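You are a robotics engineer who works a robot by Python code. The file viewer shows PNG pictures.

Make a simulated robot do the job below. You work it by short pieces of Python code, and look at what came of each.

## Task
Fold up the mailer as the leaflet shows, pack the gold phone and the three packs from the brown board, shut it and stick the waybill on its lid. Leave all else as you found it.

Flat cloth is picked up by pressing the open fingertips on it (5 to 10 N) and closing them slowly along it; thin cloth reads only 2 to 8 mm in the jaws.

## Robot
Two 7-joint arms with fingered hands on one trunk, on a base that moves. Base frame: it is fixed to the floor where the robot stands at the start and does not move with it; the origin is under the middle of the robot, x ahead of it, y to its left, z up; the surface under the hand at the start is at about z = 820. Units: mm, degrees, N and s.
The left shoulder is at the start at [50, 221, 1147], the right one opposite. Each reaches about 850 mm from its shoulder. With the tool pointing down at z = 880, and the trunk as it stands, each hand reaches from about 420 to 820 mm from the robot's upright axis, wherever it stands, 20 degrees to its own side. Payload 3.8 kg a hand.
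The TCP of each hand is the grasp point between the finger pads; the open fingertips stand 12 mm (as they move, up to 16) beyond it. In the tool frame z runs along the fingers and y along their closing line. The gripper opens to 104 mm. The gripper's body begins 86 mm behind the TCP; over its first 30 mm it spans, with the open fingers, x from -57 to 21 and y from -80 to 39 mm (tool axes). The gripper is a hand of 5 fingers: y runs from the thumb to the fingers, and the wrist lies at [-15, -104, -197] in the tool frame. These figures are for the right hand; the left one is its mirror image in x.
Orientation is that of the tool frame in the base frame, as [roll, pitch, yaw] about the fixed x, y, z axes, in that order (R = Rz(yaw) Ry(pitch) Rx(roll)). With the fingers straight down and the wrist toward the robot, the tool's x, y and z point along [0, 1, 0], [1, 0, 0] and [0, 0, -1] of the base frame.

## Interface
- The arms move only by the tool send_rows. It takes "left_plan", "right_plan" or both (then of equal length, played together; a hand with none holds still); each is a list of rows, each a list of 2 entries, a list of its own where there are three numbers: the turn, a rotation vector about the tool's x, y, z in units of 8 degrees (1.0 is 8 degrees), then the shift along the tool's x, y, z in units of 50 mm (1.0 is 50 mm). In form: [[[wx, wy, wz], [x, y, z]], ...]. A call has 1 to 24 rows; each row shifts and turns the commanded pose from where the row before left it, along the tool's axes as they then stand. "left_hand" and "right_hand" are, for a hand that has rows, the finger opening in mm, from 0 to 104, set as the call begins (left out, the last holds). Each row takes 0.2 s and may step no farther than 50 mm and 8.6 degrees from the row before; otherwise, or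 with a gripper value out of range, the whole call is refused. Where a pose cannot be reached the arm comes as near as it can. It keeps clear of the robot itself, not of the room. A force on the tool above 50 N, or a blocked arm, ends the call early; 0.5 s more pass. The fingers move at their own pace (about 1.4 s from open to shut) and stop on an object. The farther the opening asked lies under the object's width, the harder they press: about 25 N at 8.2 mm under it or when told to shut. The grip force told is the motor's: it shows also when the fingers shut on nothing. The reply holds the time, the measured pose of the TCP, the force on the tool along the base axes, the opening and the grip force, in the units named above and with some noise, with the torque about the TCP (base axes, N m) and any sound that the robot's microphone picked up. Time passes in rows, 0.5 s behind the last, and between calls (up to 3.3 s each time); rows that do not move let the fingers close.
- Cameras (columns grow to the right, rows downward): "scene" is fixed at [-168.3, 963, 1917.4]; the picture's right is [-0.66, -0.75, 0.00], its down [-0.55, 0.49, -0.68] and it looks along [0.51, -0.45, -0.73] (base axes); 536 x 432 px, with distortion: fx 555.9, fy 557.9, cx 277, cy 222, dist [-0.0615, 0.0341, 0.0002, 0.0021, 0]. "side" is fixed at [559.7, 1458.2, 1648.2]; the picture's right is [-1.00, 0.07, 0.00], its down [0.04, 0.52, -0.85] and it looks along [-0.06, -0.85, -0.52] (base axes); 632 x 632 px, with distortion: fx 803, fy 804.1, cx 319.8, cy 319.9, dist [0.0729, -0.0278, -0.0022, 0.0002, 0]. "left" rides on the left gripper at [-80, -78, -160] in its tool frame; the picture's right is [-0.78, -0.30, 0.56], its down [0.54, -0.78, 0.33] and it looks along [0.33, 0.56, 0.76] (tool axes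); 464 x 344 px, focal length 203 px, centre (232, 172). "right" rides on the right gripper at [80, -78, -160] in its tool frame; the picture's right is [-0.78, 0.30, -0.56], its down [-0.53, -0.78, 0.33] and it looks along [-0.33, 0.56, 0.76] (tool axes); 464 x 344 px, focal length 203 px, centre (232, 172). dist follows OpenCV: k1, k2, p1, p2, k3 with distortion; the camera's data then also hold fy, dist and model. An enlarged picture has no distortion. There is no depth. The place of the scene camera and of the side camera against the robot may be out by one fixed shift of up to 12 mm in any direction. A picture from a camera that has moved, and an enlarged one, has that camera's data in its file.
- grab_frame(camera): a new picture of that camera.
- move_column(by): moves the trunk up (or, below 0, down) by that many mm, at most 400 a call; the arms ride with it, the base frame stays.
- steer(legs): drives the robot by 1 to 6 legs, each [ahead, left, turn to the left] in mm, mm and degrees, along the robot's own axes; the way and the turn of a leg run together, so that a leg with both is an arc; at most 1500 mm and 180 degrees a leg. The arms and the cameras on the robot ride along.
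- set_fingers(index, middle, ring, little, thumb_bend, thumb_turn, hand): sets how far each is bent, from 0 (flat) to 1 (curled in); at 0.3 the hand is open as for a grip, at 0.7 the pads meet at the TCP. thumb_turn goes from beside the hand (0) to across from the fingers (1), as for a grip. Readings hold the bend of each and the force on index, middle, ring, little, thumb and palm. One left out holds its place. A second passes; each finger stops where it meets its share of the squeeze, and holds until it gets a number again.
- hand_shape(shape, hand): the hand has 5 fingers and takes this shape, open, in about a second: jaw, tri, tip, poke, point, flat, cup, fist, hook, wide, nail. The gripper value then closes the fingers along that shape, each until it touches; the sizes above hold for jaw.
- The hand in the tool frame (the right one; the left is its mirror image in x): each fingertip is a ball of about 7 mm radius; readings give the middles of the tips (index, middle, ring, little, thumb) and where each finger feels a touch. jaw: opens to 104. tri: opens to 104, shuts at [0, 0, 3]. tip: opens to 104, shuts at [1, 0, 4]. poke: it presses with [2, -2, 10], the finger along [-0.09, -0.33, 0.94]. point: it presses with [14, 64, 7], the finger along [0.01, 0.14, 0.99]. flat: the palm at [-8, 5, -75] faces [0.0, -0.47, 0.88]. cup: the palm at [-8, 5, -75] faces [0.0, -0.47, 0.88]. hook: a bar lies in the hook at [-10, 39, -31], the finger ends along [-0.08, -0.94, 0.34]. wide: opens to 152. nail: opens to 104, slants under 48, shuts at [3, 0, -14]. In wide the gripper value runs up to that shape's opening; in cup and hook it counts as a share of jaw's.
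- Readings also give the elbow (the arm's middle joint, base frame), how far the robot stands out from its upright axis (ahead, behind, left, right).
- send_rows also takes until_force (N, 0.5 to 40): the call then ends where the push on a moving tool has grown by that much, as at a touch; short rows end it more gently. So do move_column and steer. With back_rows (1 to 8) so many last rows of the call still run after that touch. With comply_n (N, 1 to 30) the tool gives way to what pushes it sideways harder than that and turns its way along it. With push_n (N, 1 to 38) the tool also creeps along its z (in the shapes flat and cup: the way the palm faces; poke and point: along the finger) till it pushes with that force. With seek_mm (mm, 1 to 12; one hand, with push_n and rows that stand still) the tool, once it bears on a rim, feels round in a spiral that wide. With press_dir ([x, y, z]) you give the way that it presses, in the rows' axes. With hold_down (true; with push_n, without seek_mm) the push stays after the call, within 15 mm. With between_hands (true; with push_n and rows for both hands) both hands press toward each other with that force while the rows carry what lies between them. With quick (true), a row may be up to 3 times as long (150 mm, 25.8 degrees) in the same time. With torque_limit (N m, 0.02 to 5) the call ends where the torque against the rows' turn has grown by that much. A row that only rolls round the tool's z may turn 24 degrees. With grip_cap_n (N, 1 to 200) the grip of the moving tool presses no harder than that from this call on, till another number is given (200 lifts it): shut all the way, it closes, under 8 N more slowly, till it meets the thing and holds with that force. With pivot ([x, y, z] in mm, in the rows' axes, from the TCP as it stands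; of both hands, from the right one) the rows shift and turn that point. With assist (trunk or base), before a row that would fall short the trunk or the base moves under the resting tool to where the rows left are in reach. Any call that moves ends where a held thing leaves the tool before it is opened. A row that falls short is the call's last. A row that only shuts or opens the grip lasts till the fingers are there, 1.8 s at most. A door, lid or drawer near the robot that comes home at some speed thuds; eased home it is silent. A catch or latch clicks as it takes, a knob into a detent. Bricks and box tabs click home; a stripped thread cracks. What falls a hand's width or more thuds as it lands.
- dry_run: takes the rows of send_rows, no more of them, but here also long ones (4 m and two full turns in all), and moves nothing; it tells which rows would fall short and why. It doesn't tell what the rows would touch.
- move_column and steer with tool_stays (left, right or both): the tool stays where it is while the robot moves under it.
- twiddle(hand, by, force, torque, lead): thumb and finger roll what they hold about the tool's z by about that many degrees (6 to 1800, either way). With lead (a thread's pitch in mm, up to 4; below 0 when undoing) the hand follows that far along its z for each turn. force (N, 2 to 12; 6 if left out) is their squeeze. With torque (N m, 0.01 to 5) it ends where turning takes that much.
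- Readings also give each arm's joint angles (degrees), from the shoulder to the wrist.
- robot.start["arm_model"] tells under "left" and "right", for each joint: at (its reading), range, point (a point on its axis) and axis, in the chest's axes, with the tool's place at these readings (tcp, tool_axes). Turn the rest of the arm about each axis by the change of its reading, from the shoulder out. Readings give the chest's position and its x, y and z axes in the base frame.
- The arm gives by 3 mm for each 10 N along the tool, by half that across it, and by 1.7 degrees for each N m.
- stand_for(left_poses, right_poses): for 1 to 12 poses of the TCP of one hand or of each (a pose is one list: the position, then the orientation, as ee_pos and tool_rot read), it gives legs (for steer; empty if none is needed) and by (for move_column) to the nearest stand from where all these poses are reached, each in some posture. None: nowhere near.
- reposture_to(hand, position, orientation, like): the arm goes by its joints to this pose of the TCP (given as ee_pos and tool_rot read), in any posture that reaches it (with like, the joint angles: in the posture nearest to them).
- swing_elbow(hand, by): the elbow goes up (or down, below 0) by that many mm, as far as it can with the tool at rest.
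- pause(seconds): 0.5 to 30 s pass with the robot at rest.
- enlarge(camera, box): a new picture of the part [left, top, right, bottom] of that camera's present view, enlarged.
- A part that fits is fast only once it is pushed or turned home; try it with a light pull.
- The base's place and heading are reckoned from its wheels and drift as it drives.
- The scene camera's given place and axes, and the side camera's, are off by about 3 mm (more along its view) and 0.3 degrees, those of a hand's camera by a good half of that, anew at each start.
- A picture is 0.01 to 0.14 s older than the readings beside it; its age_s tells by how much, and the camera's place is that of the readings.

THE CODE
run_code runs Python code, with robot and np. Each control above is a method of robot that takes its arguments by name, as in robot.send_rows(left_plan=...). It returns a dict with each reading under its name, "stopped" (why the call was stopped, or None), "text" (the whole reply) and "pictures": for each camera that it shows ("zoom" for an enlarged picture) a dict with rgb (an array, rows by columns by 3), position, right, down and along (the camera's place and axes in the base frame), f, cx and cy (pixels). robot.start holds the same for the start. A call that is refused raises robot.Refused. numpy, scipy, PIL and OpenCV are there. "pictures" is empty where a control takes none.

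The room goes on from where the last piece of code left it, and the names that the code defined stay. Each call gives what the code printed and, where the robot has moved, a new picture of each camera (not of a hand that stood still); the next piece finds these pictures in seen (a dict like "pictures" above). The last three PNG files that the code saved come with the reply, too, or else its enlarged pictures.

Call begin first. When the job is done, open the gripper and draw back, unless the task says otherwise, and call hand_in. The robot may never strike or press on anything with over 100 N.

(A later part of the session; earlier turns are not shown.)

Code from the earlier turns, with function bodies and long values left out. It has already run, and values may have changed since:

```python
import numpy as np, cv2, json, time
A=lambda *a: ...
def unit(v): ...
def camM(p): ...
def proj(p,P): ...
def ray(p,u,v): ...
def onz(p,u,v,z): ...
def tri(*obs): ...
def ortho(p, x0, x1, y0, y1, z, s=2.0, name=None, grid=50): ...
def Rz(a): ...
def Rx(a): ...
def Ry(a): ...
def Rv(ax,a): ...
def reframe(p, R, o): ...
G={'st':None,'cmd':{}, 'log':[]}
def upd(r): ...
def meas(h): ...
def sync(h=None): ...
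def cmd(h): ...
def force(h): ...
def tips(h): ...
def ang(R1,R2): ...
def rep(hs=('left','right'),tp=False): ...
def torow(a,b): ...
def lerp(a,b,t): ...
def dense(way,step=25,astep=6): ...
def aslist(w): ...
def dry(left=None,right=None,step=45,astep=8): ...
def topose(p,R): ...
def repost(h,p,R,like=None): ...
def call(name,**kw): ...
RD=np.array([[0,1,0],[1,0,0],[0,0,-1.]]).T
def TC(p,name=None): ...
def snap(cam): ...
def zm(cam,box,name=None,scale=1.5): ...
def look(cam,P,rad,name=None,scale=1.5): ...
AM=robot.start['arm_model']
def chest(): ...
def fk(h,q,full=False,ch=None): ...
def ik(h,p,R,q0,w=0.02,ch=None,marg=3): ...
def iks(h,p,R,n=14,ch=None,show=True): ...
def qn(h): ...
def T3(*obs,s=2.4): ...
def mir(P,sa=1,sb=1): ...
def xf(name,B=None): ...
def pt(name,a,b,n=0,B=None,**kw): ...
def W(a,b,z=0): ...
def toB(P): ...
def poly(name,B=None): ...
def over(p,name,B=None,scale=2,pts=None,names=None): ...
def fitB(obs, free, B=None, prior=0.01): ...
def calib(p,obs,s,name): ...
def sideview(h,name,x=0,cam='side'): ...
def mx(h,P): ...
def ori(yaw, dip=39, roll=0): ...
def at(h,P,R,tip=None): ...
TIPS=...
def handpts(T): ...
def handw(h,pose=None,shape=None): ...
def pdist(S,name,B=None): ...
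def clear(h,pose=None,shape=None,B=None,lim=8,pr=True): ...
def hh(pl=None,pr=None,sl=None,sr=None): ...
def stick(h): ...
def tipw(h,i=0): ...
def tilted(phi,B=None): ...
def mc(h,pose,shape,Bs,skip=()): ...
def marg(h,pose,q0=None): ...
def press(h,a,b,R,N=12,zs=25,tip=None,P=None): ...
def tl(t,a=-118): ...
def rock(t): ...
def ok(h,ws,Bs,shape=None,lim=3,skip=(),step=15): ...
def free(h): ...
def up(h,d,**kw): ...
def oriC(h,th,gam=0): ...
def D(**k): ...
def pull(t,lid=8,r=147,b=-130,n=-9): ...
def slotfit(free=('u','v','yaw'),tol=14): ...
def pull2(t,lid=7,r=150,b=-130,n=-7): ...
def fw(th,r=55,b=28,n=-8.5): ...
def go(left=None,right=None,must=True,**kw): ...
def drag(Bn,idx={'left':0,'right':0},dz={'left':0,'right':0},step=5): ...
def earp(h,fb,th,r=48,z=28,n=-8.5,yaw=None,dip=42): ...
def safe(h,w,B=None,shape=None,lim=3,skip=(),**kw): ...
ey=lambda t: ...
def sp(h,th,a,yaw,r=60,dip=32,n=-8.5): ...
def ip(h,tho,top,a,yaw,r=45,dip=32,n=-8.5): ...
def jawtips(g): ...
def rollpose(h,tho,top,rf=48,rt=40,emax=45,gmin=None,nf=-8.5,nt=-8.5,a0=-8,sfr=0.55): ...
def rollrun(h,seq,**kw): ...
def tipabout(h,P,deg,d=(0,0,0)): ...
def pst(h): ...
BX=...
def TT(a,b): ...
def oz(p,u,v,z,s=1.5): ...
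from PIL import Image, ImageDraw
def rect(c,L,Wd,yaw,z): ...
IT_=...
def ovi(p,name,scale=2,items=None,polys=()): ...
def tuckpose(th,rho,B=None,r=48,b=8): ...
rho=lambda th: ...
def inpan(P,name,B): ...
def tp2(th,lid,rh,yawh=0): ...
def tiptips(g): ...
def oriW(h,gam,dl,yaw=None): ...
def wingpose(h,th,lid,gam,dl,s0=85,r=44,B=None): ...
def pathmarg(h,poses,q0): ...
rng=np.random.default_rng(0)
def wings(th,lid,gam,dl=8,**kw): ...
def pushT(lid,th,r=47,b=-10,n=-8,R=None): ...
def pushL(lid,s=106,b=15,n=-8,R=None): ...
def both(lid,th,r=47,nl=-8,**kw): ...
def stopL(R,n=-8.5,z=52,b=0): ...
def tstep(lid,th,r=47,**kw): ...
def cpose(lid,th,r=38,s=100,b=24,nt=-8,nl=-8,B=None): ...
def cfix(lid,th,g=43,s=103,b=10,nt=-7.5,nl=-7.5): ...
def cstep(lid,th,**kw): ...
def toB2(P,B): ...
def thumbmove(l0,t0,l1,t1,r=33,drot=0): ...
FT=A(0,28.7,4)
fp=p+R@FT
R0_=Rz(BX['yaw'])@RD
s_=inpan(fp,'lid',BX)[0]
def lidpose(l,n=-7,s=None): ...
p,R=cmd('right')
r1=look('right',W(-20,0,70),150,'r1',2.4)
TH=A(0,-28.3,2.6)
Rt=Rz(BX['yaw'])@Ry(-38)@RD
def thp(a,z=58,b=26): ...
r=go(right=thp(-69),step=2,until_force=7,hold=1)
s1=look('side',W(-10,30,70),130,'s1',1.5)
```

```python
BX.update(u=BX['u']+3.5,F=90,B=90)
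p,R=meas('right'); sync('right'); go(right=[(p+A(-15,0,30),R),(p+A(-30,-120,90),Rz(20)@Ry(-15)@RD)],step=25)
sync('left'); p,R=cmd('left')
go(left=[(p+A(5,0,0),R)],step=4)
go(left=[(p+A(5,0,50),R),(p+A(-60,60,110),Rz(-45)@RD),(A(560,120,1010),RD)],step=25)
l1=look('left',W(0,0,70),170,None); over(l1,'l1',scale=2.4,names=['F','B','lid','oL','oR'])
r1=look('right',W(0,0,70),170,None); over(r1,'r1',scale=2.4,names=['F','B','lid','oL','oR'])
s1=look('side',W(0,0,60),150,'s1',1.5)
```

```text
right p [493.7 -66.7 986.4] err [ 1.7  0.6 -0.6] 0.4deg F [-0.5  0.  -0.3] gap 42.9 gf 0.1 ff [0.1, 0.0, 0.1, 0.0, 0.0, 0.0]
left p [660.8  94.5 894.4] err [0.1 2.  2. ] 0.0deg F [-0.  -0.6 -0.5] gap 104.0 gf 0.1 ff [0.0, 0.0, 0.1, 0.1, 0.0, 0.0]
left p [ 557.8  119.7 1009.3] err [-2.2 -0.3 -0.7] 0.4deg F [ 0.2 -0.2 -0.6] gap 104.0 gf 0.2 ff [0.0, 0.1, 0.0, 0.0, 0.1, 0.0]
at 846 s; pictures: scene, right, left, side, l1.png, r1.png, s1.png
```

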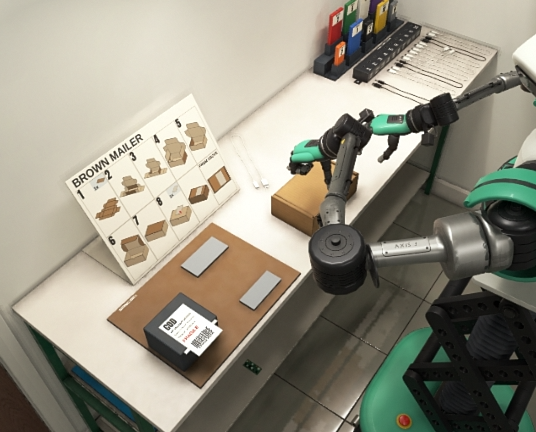

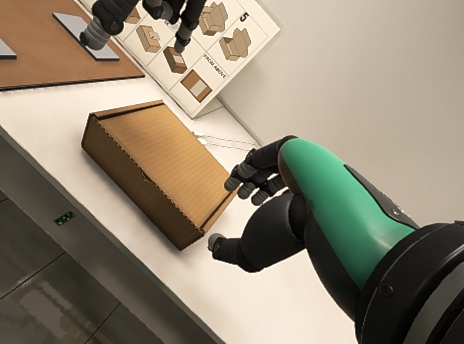

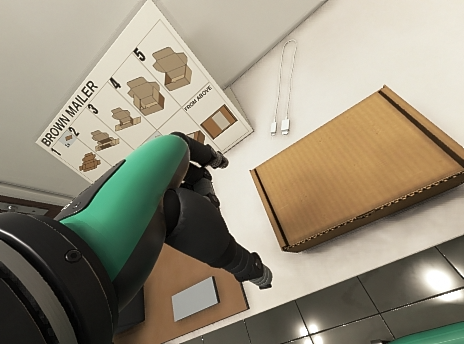

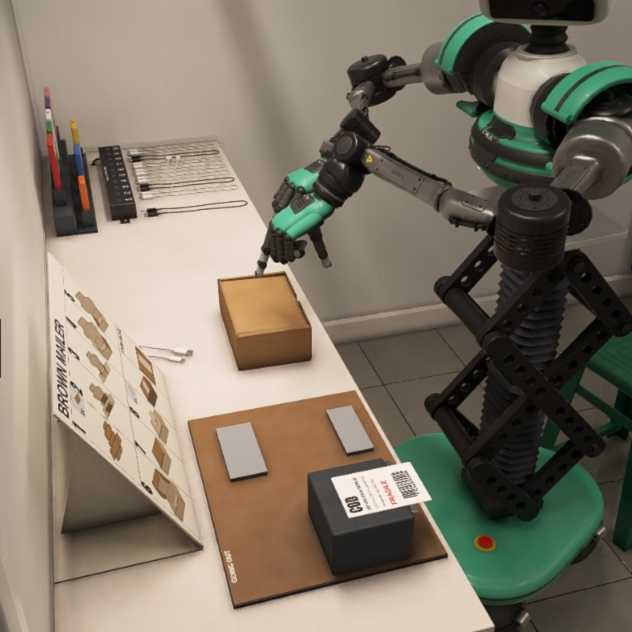

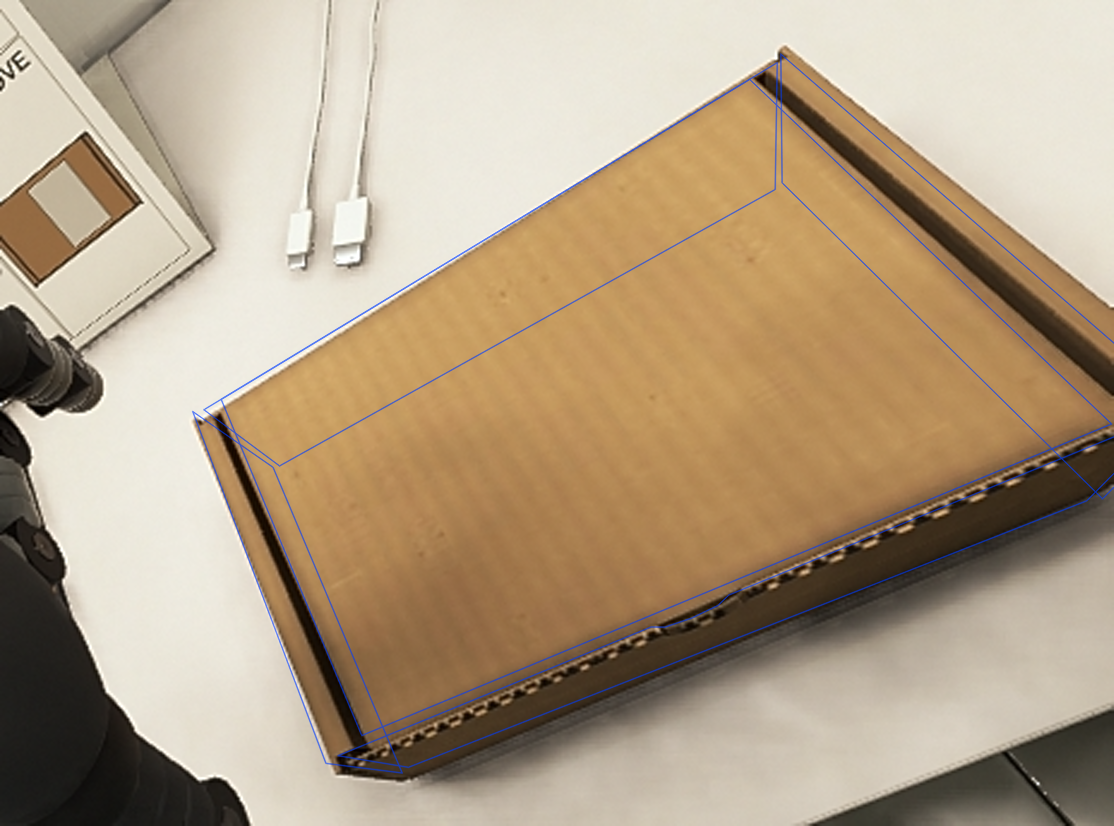

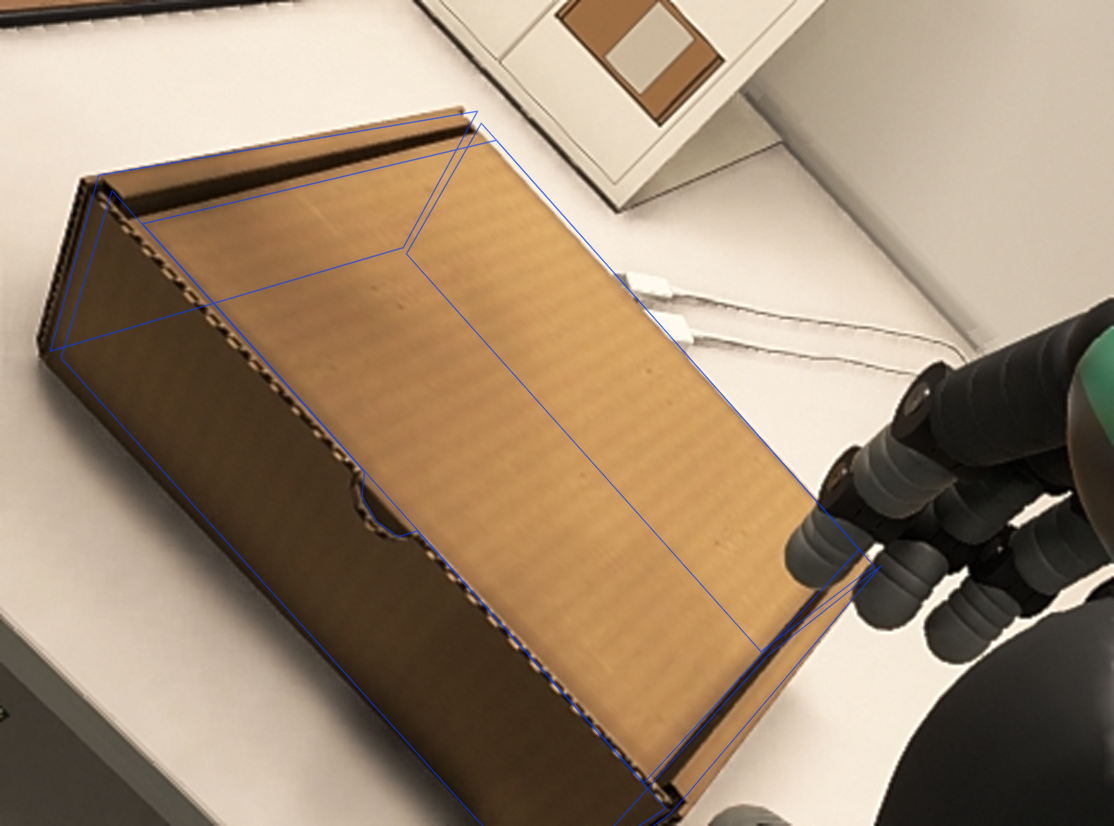

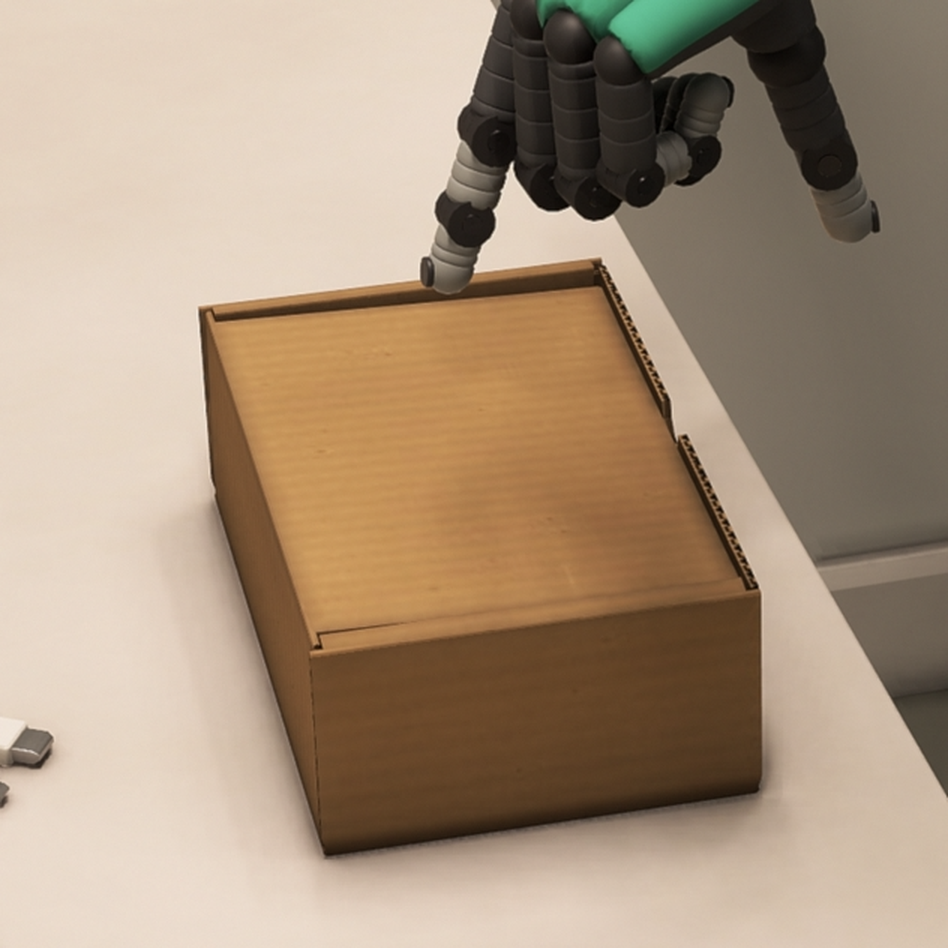

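```python
BX.update(u=593.5,v=23.5,yaw=-2.5)
go(left=(A(500,200,1030),RD),right=(A(470,-200,1030),Rz(20)@Ry(-15)@RD),step=30)
st=G['st']; x,y,hd=st['robot x, y, heading']; Tr=Rz(-12.3)@A(x,y,0); print(Tr,hd)
r=call('steer',legs=[[2,320-Tr[1],12.3-hd]]); sync()
st=G['st']; x,y,hd=st['robot x, y, heading']; print(Rz(-12.3)@A(x,y,0),hd)
RH0=Ry(-90)@RD
for dl in (0,10):
  for P in (A(460,565,903),A(507,565,903)):
    res=[]
    for k in range(8):
        rg=np.array(AM['left']['range']); q0=rg[:,0]+(rg[:,1]-rg[:,0])*(0.15+0.7*rng.random(7)); q0[:4]=[20,30,-50,90]
        res.append(pathmarg('left',[(P,Ry(dl)@RH0)],q0))
    res.sort(key=lambda x:-x[0]); print(dl,P,[r_[:2] for r_ in res[:2]])
l1=look('left',A(540,565,900),120,None); ovi(l1,'l1',2.4,items={'bill':IT_['bill']})
```

```text
left p [ 501.1  201.7 1031. ] err [1.1 1.7 1. ] 0.5deg F [ 0.3  0.4 -0.7] gap 104.0 gf 0.1 ff [0.0, 0.0, 0.0, 0.1, 0.0, 0.0]
right p [ 470.1 -203.5 1028.5] err [ 0.1 -3.5 -1.5] 0.3deg F [0.1 0.3 0.4] gap 42.9 gf 0.0 ff [0.0, 0.0, 0.0, 0.0, 0.0, 0.0]
[52.3 25.5  0. ] 12.5
[ 52.2 313.6   0. ] 12.2
0 [460. 565. 903.] [(45.0, array([-19.,  29., -20.,  90.,  38.,  70., -19.])), (43.0, array([-17.,  32., -24.,  90.,  42.,  72., -21.]))]
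0 [507. 565. 903.] [(47.0, array([-10.,  29., -23.,  84.,  40.,  68., -18.])), (47.0, array([-10.,  28., -22.,  84.,  38.,  68., -18.]))]
10 [460. 565. 903.] [(43.0, array([-23.,  38., -23., 101.,  51.,  62., -28.])), (43.0, array([-20.,  42., -28., 101.,  56.,  65., -31.]))]
10 [507. 565. 903.] [(49.0, array([-15.,  33., -22.,  95.,  49.,  56., -26.])), (41.0, array([-20.,  18.,  -7.,  95.,  25.,  47., -11.]))]
at 851 s; pictures: scene, right, left, side, l1.png
```

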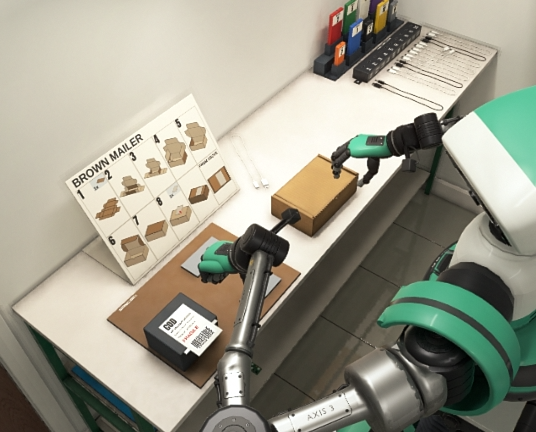

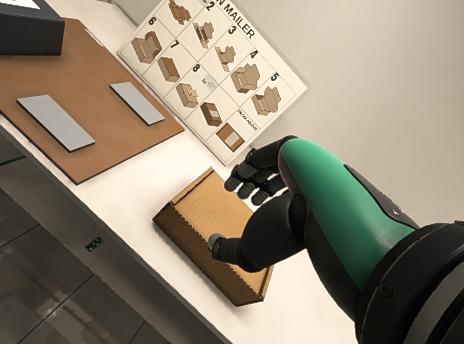

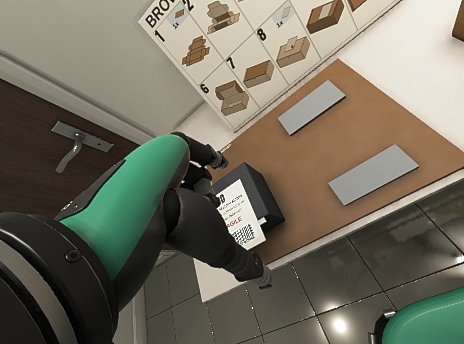

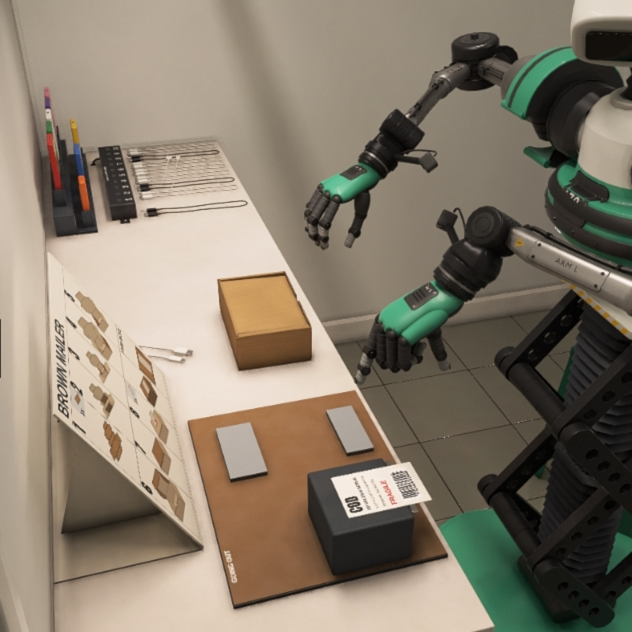

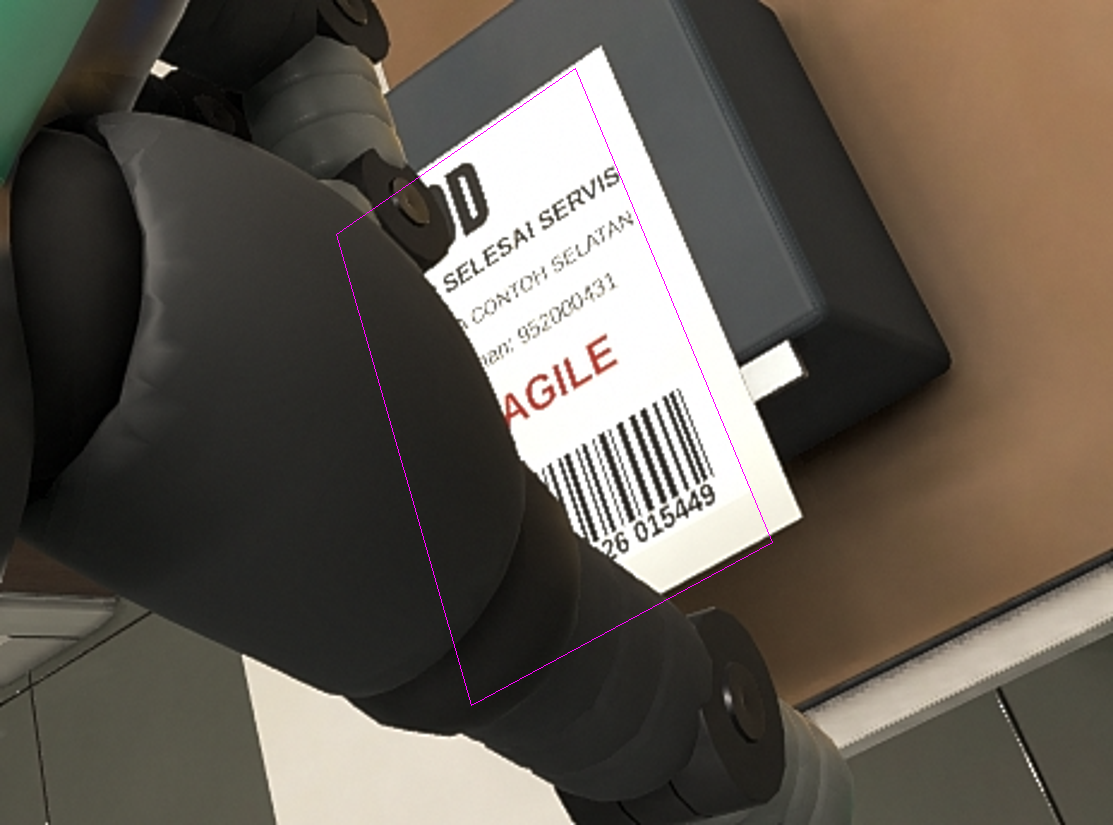

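```python
c_far=oz(l1,601,46,903.5,2.4); c_near=oz(l1,802,516,903.5,2.4); print(c_far,c_near,oz(l1,805,375,902,2.4),oz(l1,787,341,902,2.4))
lA=l1
call('hand_shape',shape='tri',hand='left'); sync('left')
w=[(A(450,540,1020),Ry(-40)@RD),(A(440,560,980),Ry(-80)@RD),(A(455,561,905),RH0)]
print(dry(left=w))
go(left=w,step=30,lg=0)
go(left=w[-1],hold=4)
print(G['st']['left_fingertips'],qn('left'))
go(left=w[-1],lg=30,hold=4)
print(G['st']['left_fingertips'])
l1=look('left',A(515,565,900),80,None); ovi(l1,'l1',2.4,items={'bill':IT_['bill']})
s1=look('side',A(500,565,900),90,'s1',1.5)
```

```text
[610.  521.6 903.5] [496.6 520.4 903.5] [520.4 509.  902. ] [528.2 509.6 902. ]
left hand would fall short: row 1, 2, 3 (row 1: joint 4 at its end (1 is at the shoulder); short by 45.0 mm and 24.0 degrees; another posture of the arm reaches the last pose; with assist the robot looks for a place from which the rows are in reach)
left fingertips at the last pose, as now bent (base frame): [[330.0, 638.0, 964.0], [327.0, 655.0, 961.0], [265.0, 658.0, 899.0], [257.0, 669.0, 898.0], [327.0, 646.0, 846.0]]
  >> left hand out of reach, approached as far as the arm can: row 4 (row 4: joint 4 at its end (1 is at the shoulder); short by 11.0 mm and 5.0 degrees)
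left p [ 481.5  508.9 1025.1] err [0. 0. 0.] 0.0deg F [ 0.9 -0.9  0.2] gap 64.4 gf 0.1 ff [0.0, 0.0, 0.0, 0.0, 0.0, 0.1]
Traceback (most recent call last):
  File "code176", line 6, in <module>
    go(left=w,step=30,lg=0)
    ~~^^^^^^^^^^^^^^^^^^^^^
  File "code49", line 7, in go
    if G['fail'] and must and not kw.get('until_force'): raise RuntimeError('move ended early')
                                                         ^^^^^^^^^^^^^^^^^^^^^^^^^^^^^^^^^^^^^^
RuntimeError: move ended early
at 853 s; pictures: scene, left, side
```

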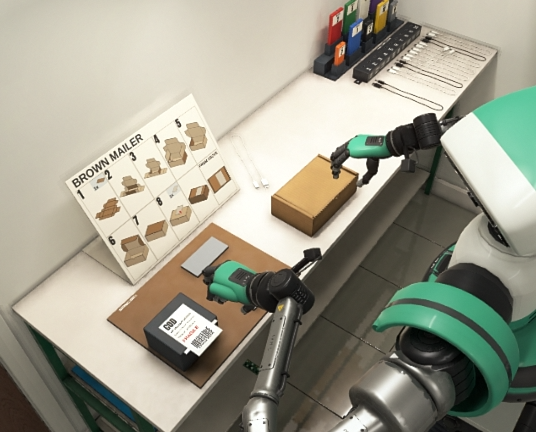

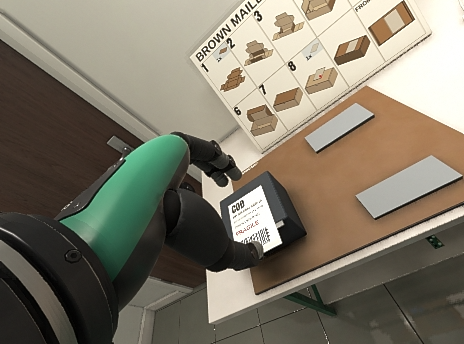

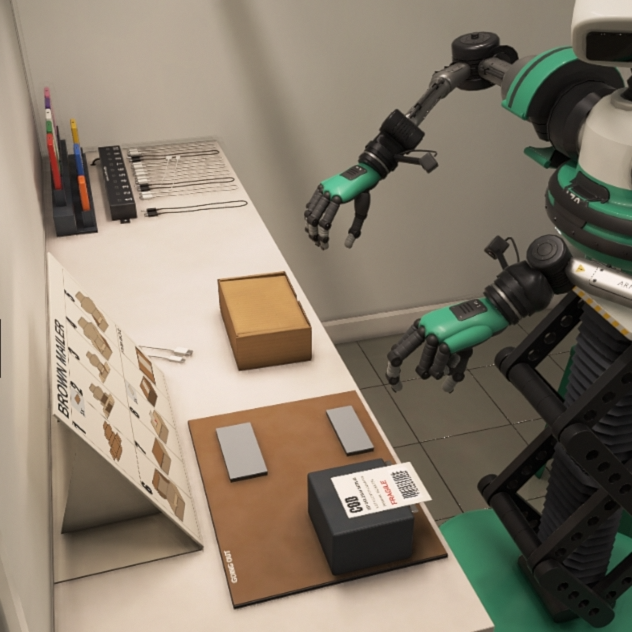

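```python
sync('left')
w=[(A(560,540,1010),Ry(-25)@RD),(A(570,555,1005),Ry(-55)@RD),(A(560,560,1000),Ry(-88)@RD),(A(480,561,975),RH0),(A(455,561,940),RH0),(A(455,561,905),RH0)]
t=dry(left=w); print(t)
TIPS['tri']=[[6,7,4],[-11,7,4],[-24.9,-6.7,-52.6],[-37.1,-9,-57],[0,-8,3]]
def boxd(S_,lo,hi): return float((np.linalg.norm(np.maximum(np.maximum(lo-S_[:,:3],S_[:,:3]-hi),0),axis=1)-S_[:,3]).min())
print([ (round(boxd(handw('left',P,'tri'),A(495,500,820),A(645,635,904))),round(boxd(handw('left',P,'tri'),A(478,-1000,780),A(990,800,827)))) for P in w])
print(G['st']['left_fingertips'],qn('left'))
```

```text
every row is in reach
left fingertips at the last pose, as now bent (base frame): [[332.0, 638.0, 910.0], [328.0, 656.0, 913.0], [266.0, 658.0, 898.0], [258.0, 669.0, 897.0], [329.0, 647.0, 892.0]]
[(92, 169), (85, 162), (49, 92), (56, 126), (39, 99), (30, 65)]
[[-8.5, 36.9, 4.5], [8.6, 39.5, 4.7], [25.0, -6.2, -55.6], [37.4, -8.3, -61.3], [0.1, -40.1, 2.7]] [ 71.9  78.  -80.5 143.8  26.6 -68.3  77.1]
at 855 s; pictures: scene, left, side
```

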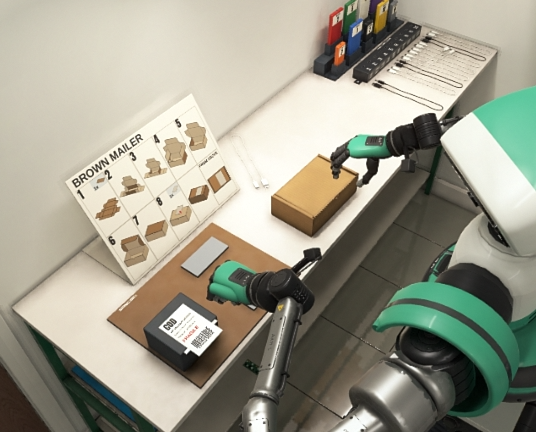

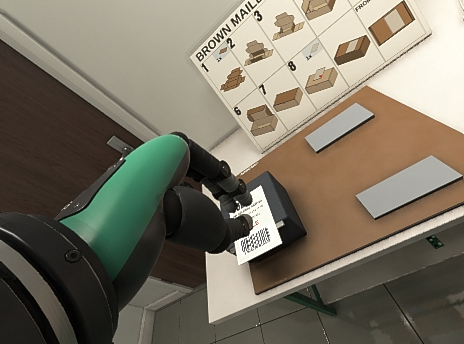

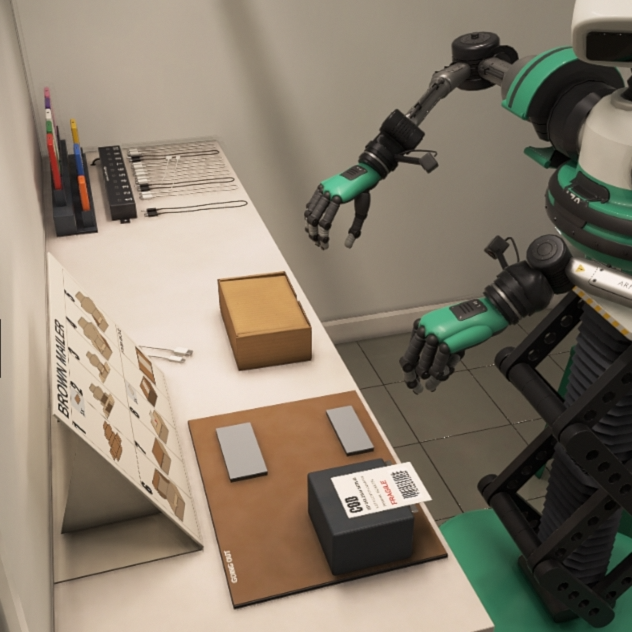

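```python
go(left=w,step=25)
print(G['st']['left_fingertips'],qn('left'))
go(left=w[-1],lg=26,hold=5)
print(G['st']['left_fingertips'])
IT_['bill'].update(c=A(552.8,559.1),yaw=0.6)
l1=look('left',A(515,560,900),80,None); ovi(l1,'l1',2.4,items={'bill':IT_['bill']})
s1=look('side',A(500,565,900),90,'s1',1.5)
```

```text
left p [455.2 561.3 906. ] err [0.2 0.3 1. ] 0.6deg F [-0.4 -0.5 -0.2] gap 0.0 gf 25.4 ff [0.1, 0.0, 0.0, 0.0, 0.0, 0.0]
[[-7.6, 2.8, 3.9], [9.0, 0.4, 1.0], [25.0, -4.1, -66.3], [37.0, -4.9, -70.8], [-1.0, -1.3, 1.6]] [  31.9   53.8  -98.7   91.8  -95.4 -105.7  141. ]
left p [456.  561.5 904.6] err [ 1.   0.5 -0.4] 0.2deg F [-0.1  0.4 -0.5] gap 26.6 gf 0.1 ff [0.0, 0.0, 0.0, 0.0, 0.0, 0.1]
[[-9.8, 20.1, 4.1], [9.4, 20.5, 4.3], [25.0, -7.0, -54.9], [36.0, -7.8, -62.1], [0.4, -20.5, 2.7]]
at 862 s; pictures: scene, left, side, l1.png, s1.png
```

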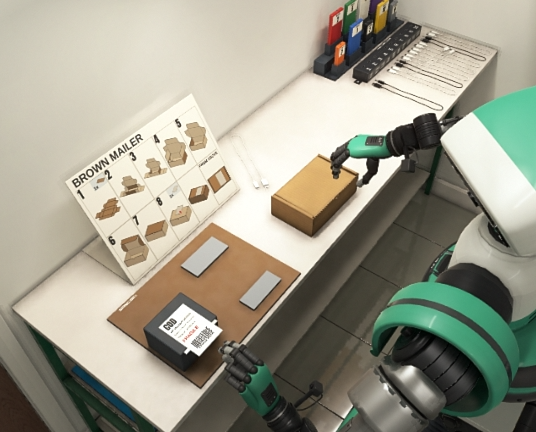

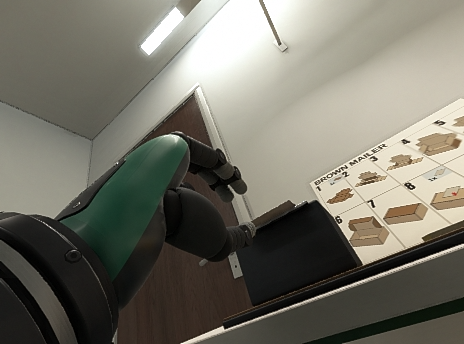

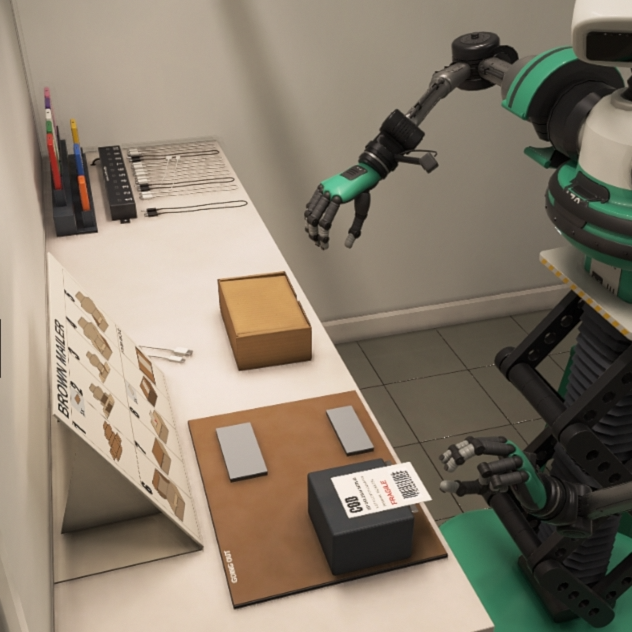

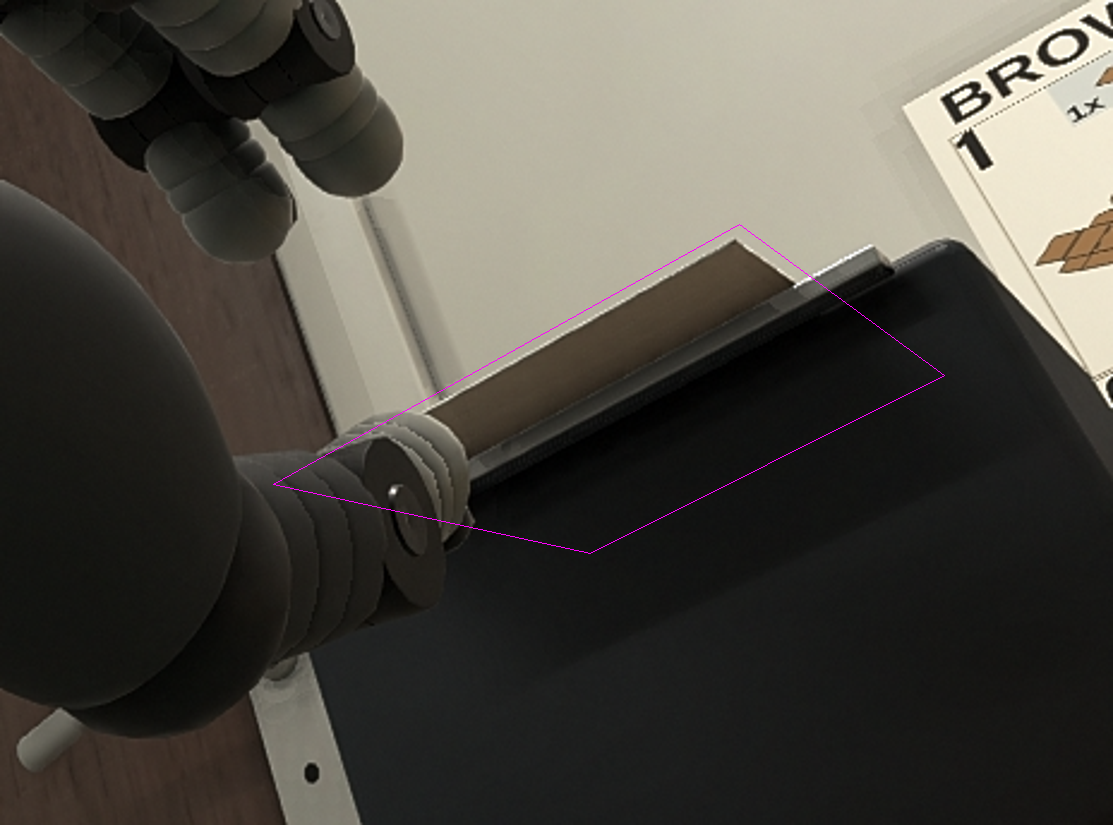

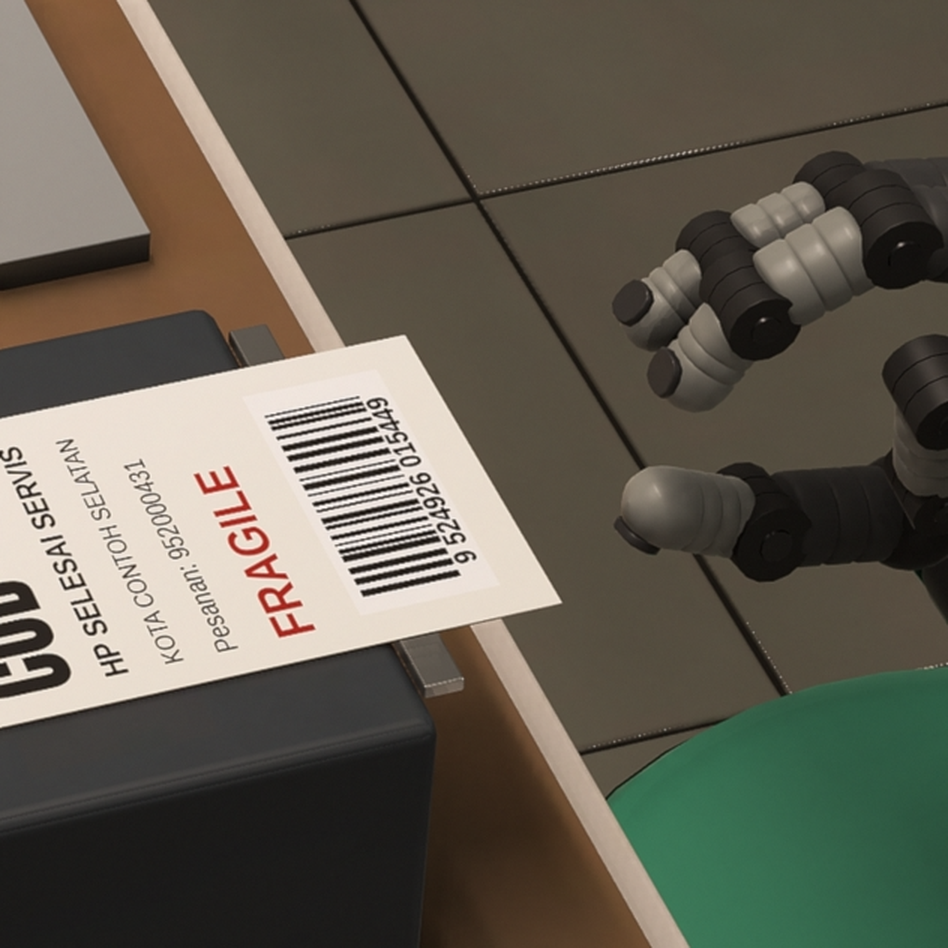

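```python
X=T3((lA,802,516),(l1,735,240))
zl=X[2]+0.2; ue=X[0]-0.4; vc=X[1]+38.2
Pp=A(ue+11-3.5,vc,zl)
print(Pp,dry(left=[(Pp,RH0),(Pp+A(0,0,25),Ry(5)@RH0),(Pp+A(-10,0,70),Ry(12)@RH0)]))
go(left=[(Pp-A(25,0,0),RH0)],step=10,hold=1)
go(left=[(Pp,RH0)],step=5,hold=2,until_force=2)
s1=look('side',A(500,565,900),70,'s1',1.5)
l1=look('left',A(510,560,900),60,'l1',2.4)
```

```text
[496.9 521.5 902. ] [0.5, 0.5]
[504.  559.7 902.2] every row is in reach
left fingertips at the last pose, as now bent (base frame): [[375.0, 645.0, 991.0], [371.0, 662.0, 991.0], [306.0, 665.0, 977.0], [296.0, 674.0, 977.0], [364.0, 652.0, 951.0]]
left p [479.2 558.7 902.2] err [ 0.3 -1.  -0. ] 0.2deg F [ 0.9 -0.1 -0.4] gap 26.7 gf 0.2 ff [0.0, 0.1, 0.0, 0.0, 0.0, 0.0]
left p [504.4 559.2 902.2] err [ 0.4 -0.5 -0. ] 0.3deg F [-0.6  0.5  0.3] gap 26.7 gf 0.1 ff [0.1, 0.0, 0.0, 0.0, 0.0, 0.0]
at 864 s; pictures: scene, left, side, s1.png, l1.png
```

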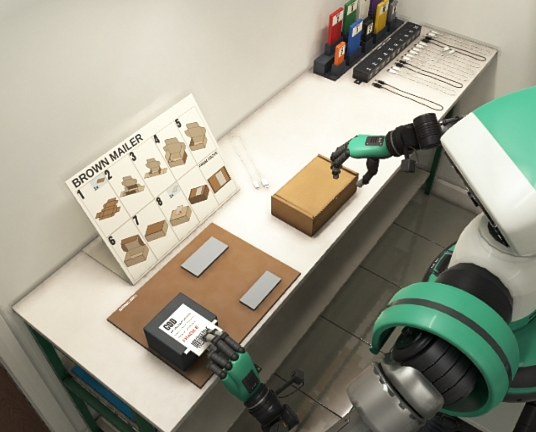

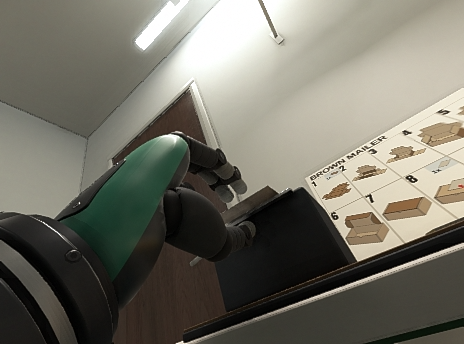

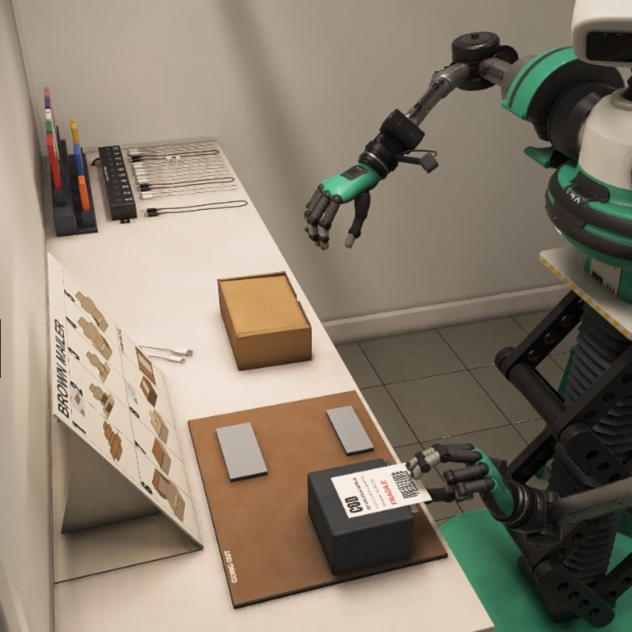

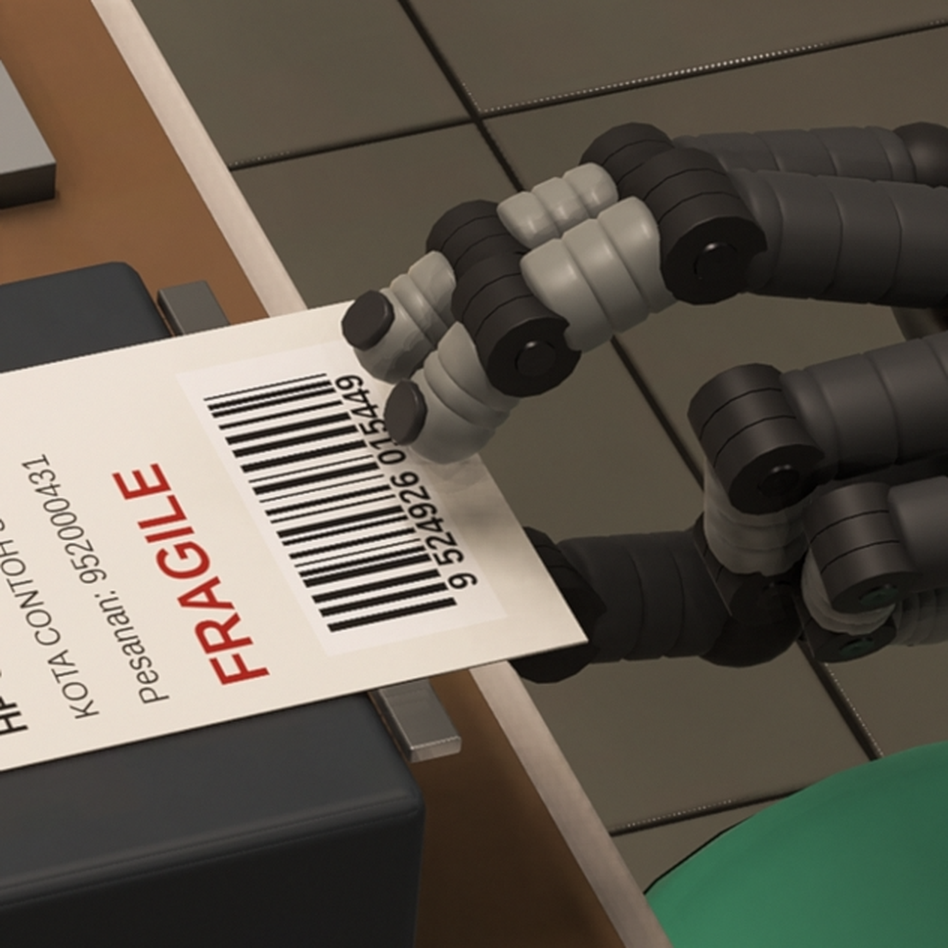

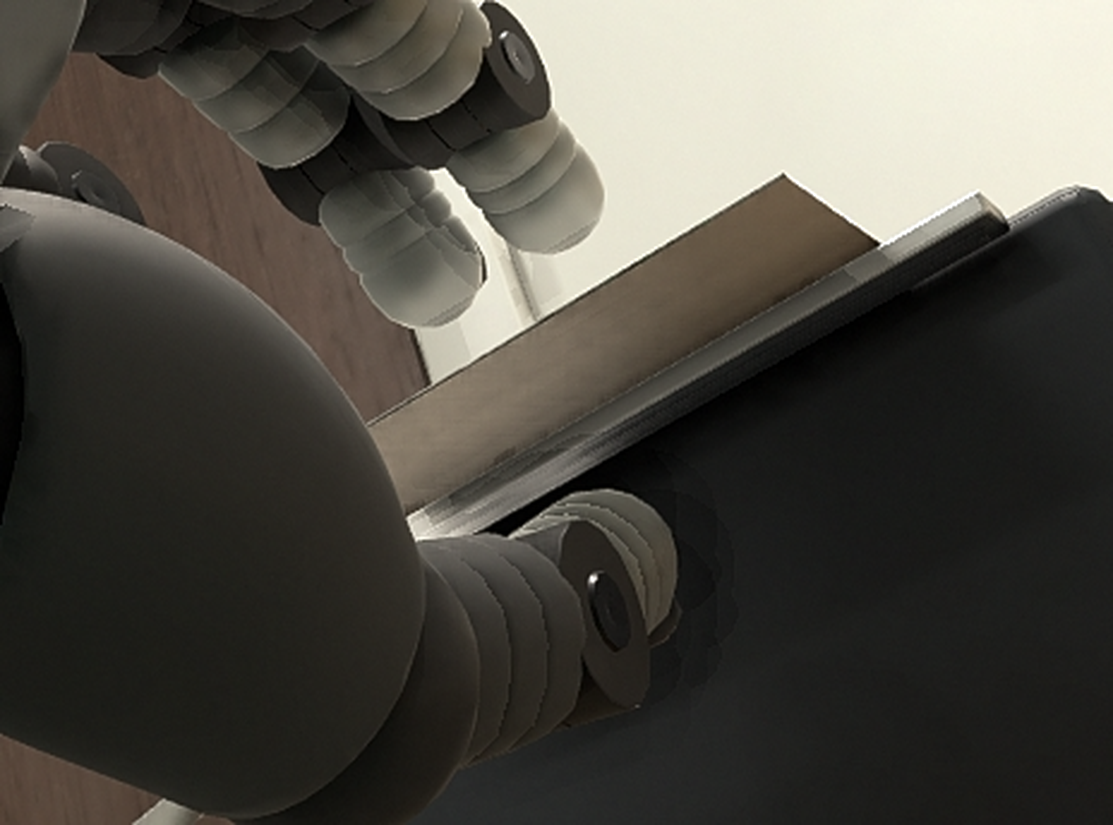

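```python
import inspect
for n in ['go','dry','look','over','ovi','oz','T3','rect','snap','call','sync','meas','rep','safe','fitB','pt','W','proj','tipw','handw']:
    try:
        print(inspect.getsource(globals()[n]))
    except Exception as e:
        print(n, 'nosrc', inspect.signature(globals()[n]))
rep('left'); rep('right')
print(BX)
```

```text
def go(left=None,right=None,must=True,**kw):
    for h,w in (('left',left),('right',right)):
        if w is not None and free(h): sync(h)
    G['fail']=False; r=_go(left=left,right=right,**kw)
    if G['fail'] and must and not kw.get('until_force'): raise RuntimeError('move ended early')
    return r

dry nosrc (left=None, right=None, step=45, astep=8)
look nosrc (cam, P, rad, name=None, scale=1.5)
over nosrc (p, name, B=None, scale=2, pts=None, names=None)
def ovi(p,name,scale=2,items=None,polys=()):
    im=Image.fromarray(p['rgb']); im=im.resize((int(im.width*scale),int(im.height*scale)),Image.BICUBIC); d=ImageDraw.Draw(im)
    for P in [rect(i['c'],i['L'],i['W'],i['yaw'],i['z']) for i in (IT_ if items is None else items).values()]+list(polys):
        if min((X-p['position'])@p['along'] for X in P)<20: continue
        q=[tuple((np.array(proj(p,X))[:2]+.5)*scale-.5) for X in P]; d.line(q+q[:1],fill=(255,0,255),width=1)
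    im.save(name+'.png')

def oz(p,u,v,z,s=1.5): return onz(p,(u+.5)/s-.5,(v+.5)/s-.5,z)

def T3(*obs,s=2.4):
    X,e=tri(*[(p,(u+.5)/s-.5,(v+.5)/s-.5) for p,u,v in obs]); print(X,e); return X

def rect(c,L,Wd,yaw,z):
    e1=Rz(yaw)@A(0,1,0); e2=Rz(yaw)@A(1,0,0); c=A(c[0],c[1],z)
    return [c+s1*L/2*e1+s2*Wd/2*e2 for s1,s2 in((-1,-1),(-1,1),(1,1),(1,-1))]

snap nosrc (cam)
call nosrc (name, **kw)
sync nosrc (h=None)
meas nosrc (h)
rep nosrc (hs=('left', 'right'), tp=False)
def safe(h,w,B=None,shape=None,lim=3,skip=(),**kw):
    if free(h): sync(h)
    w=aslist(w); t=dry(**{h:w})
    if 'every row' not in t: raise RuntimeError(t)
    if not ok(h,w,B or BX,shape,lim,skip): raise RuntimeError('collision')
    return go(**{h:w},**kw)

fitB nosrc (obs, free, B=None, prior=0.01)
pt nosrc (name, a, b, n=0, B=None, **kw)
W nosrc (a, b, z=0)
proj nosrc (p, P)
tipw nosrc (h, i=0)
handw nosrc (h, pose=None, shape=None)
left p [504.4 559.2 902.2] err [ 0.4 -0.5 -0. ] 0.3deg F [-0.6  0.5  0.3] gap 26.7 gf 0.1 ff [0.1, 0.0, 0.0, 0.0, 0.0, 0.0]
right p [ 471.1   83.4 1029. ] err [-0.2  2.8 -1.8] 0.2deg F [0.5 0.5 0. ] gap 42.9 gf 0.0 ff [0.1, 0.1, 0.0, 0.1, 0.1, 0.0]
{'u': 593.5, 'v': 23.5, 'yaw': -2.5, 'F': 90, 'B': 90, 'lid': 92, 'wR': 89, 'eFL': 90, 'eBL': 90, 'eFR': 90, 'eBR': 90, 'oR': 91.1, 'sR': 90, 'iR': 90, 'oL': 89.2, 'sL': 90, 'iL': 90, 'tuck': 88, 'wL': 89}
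at 864 s; pictures: none, as the robot has not moved
```

```python
p=snap('left')
Image.fromarray(p['rgb']).resize((928,688),Image.BICUBIC).save('l0.png')
print(meas('left'))
print([tipw('left',i) for i in range(5)])
look('scene',A(560,560,900),130,'s0')
look('side',A(560,560,900),130,'s1')
```

```text
(array([504.4, 559.2, 902.2]), array([[ 0., -0.,  1.],
       [ 1.,  0., -0.],
       [ 0.,  1.,  0.]]))
[array([508.4, 549.4, 922.3]), array([508.7, 568.6, 922.7]), array([449.6, 584.5, 895.1]), array([442.5, 595.5, 894.3]), array([507.1, 559.6, 881.7])]
at 864 s; pictures: l0.png, s0.png, s1.png
```

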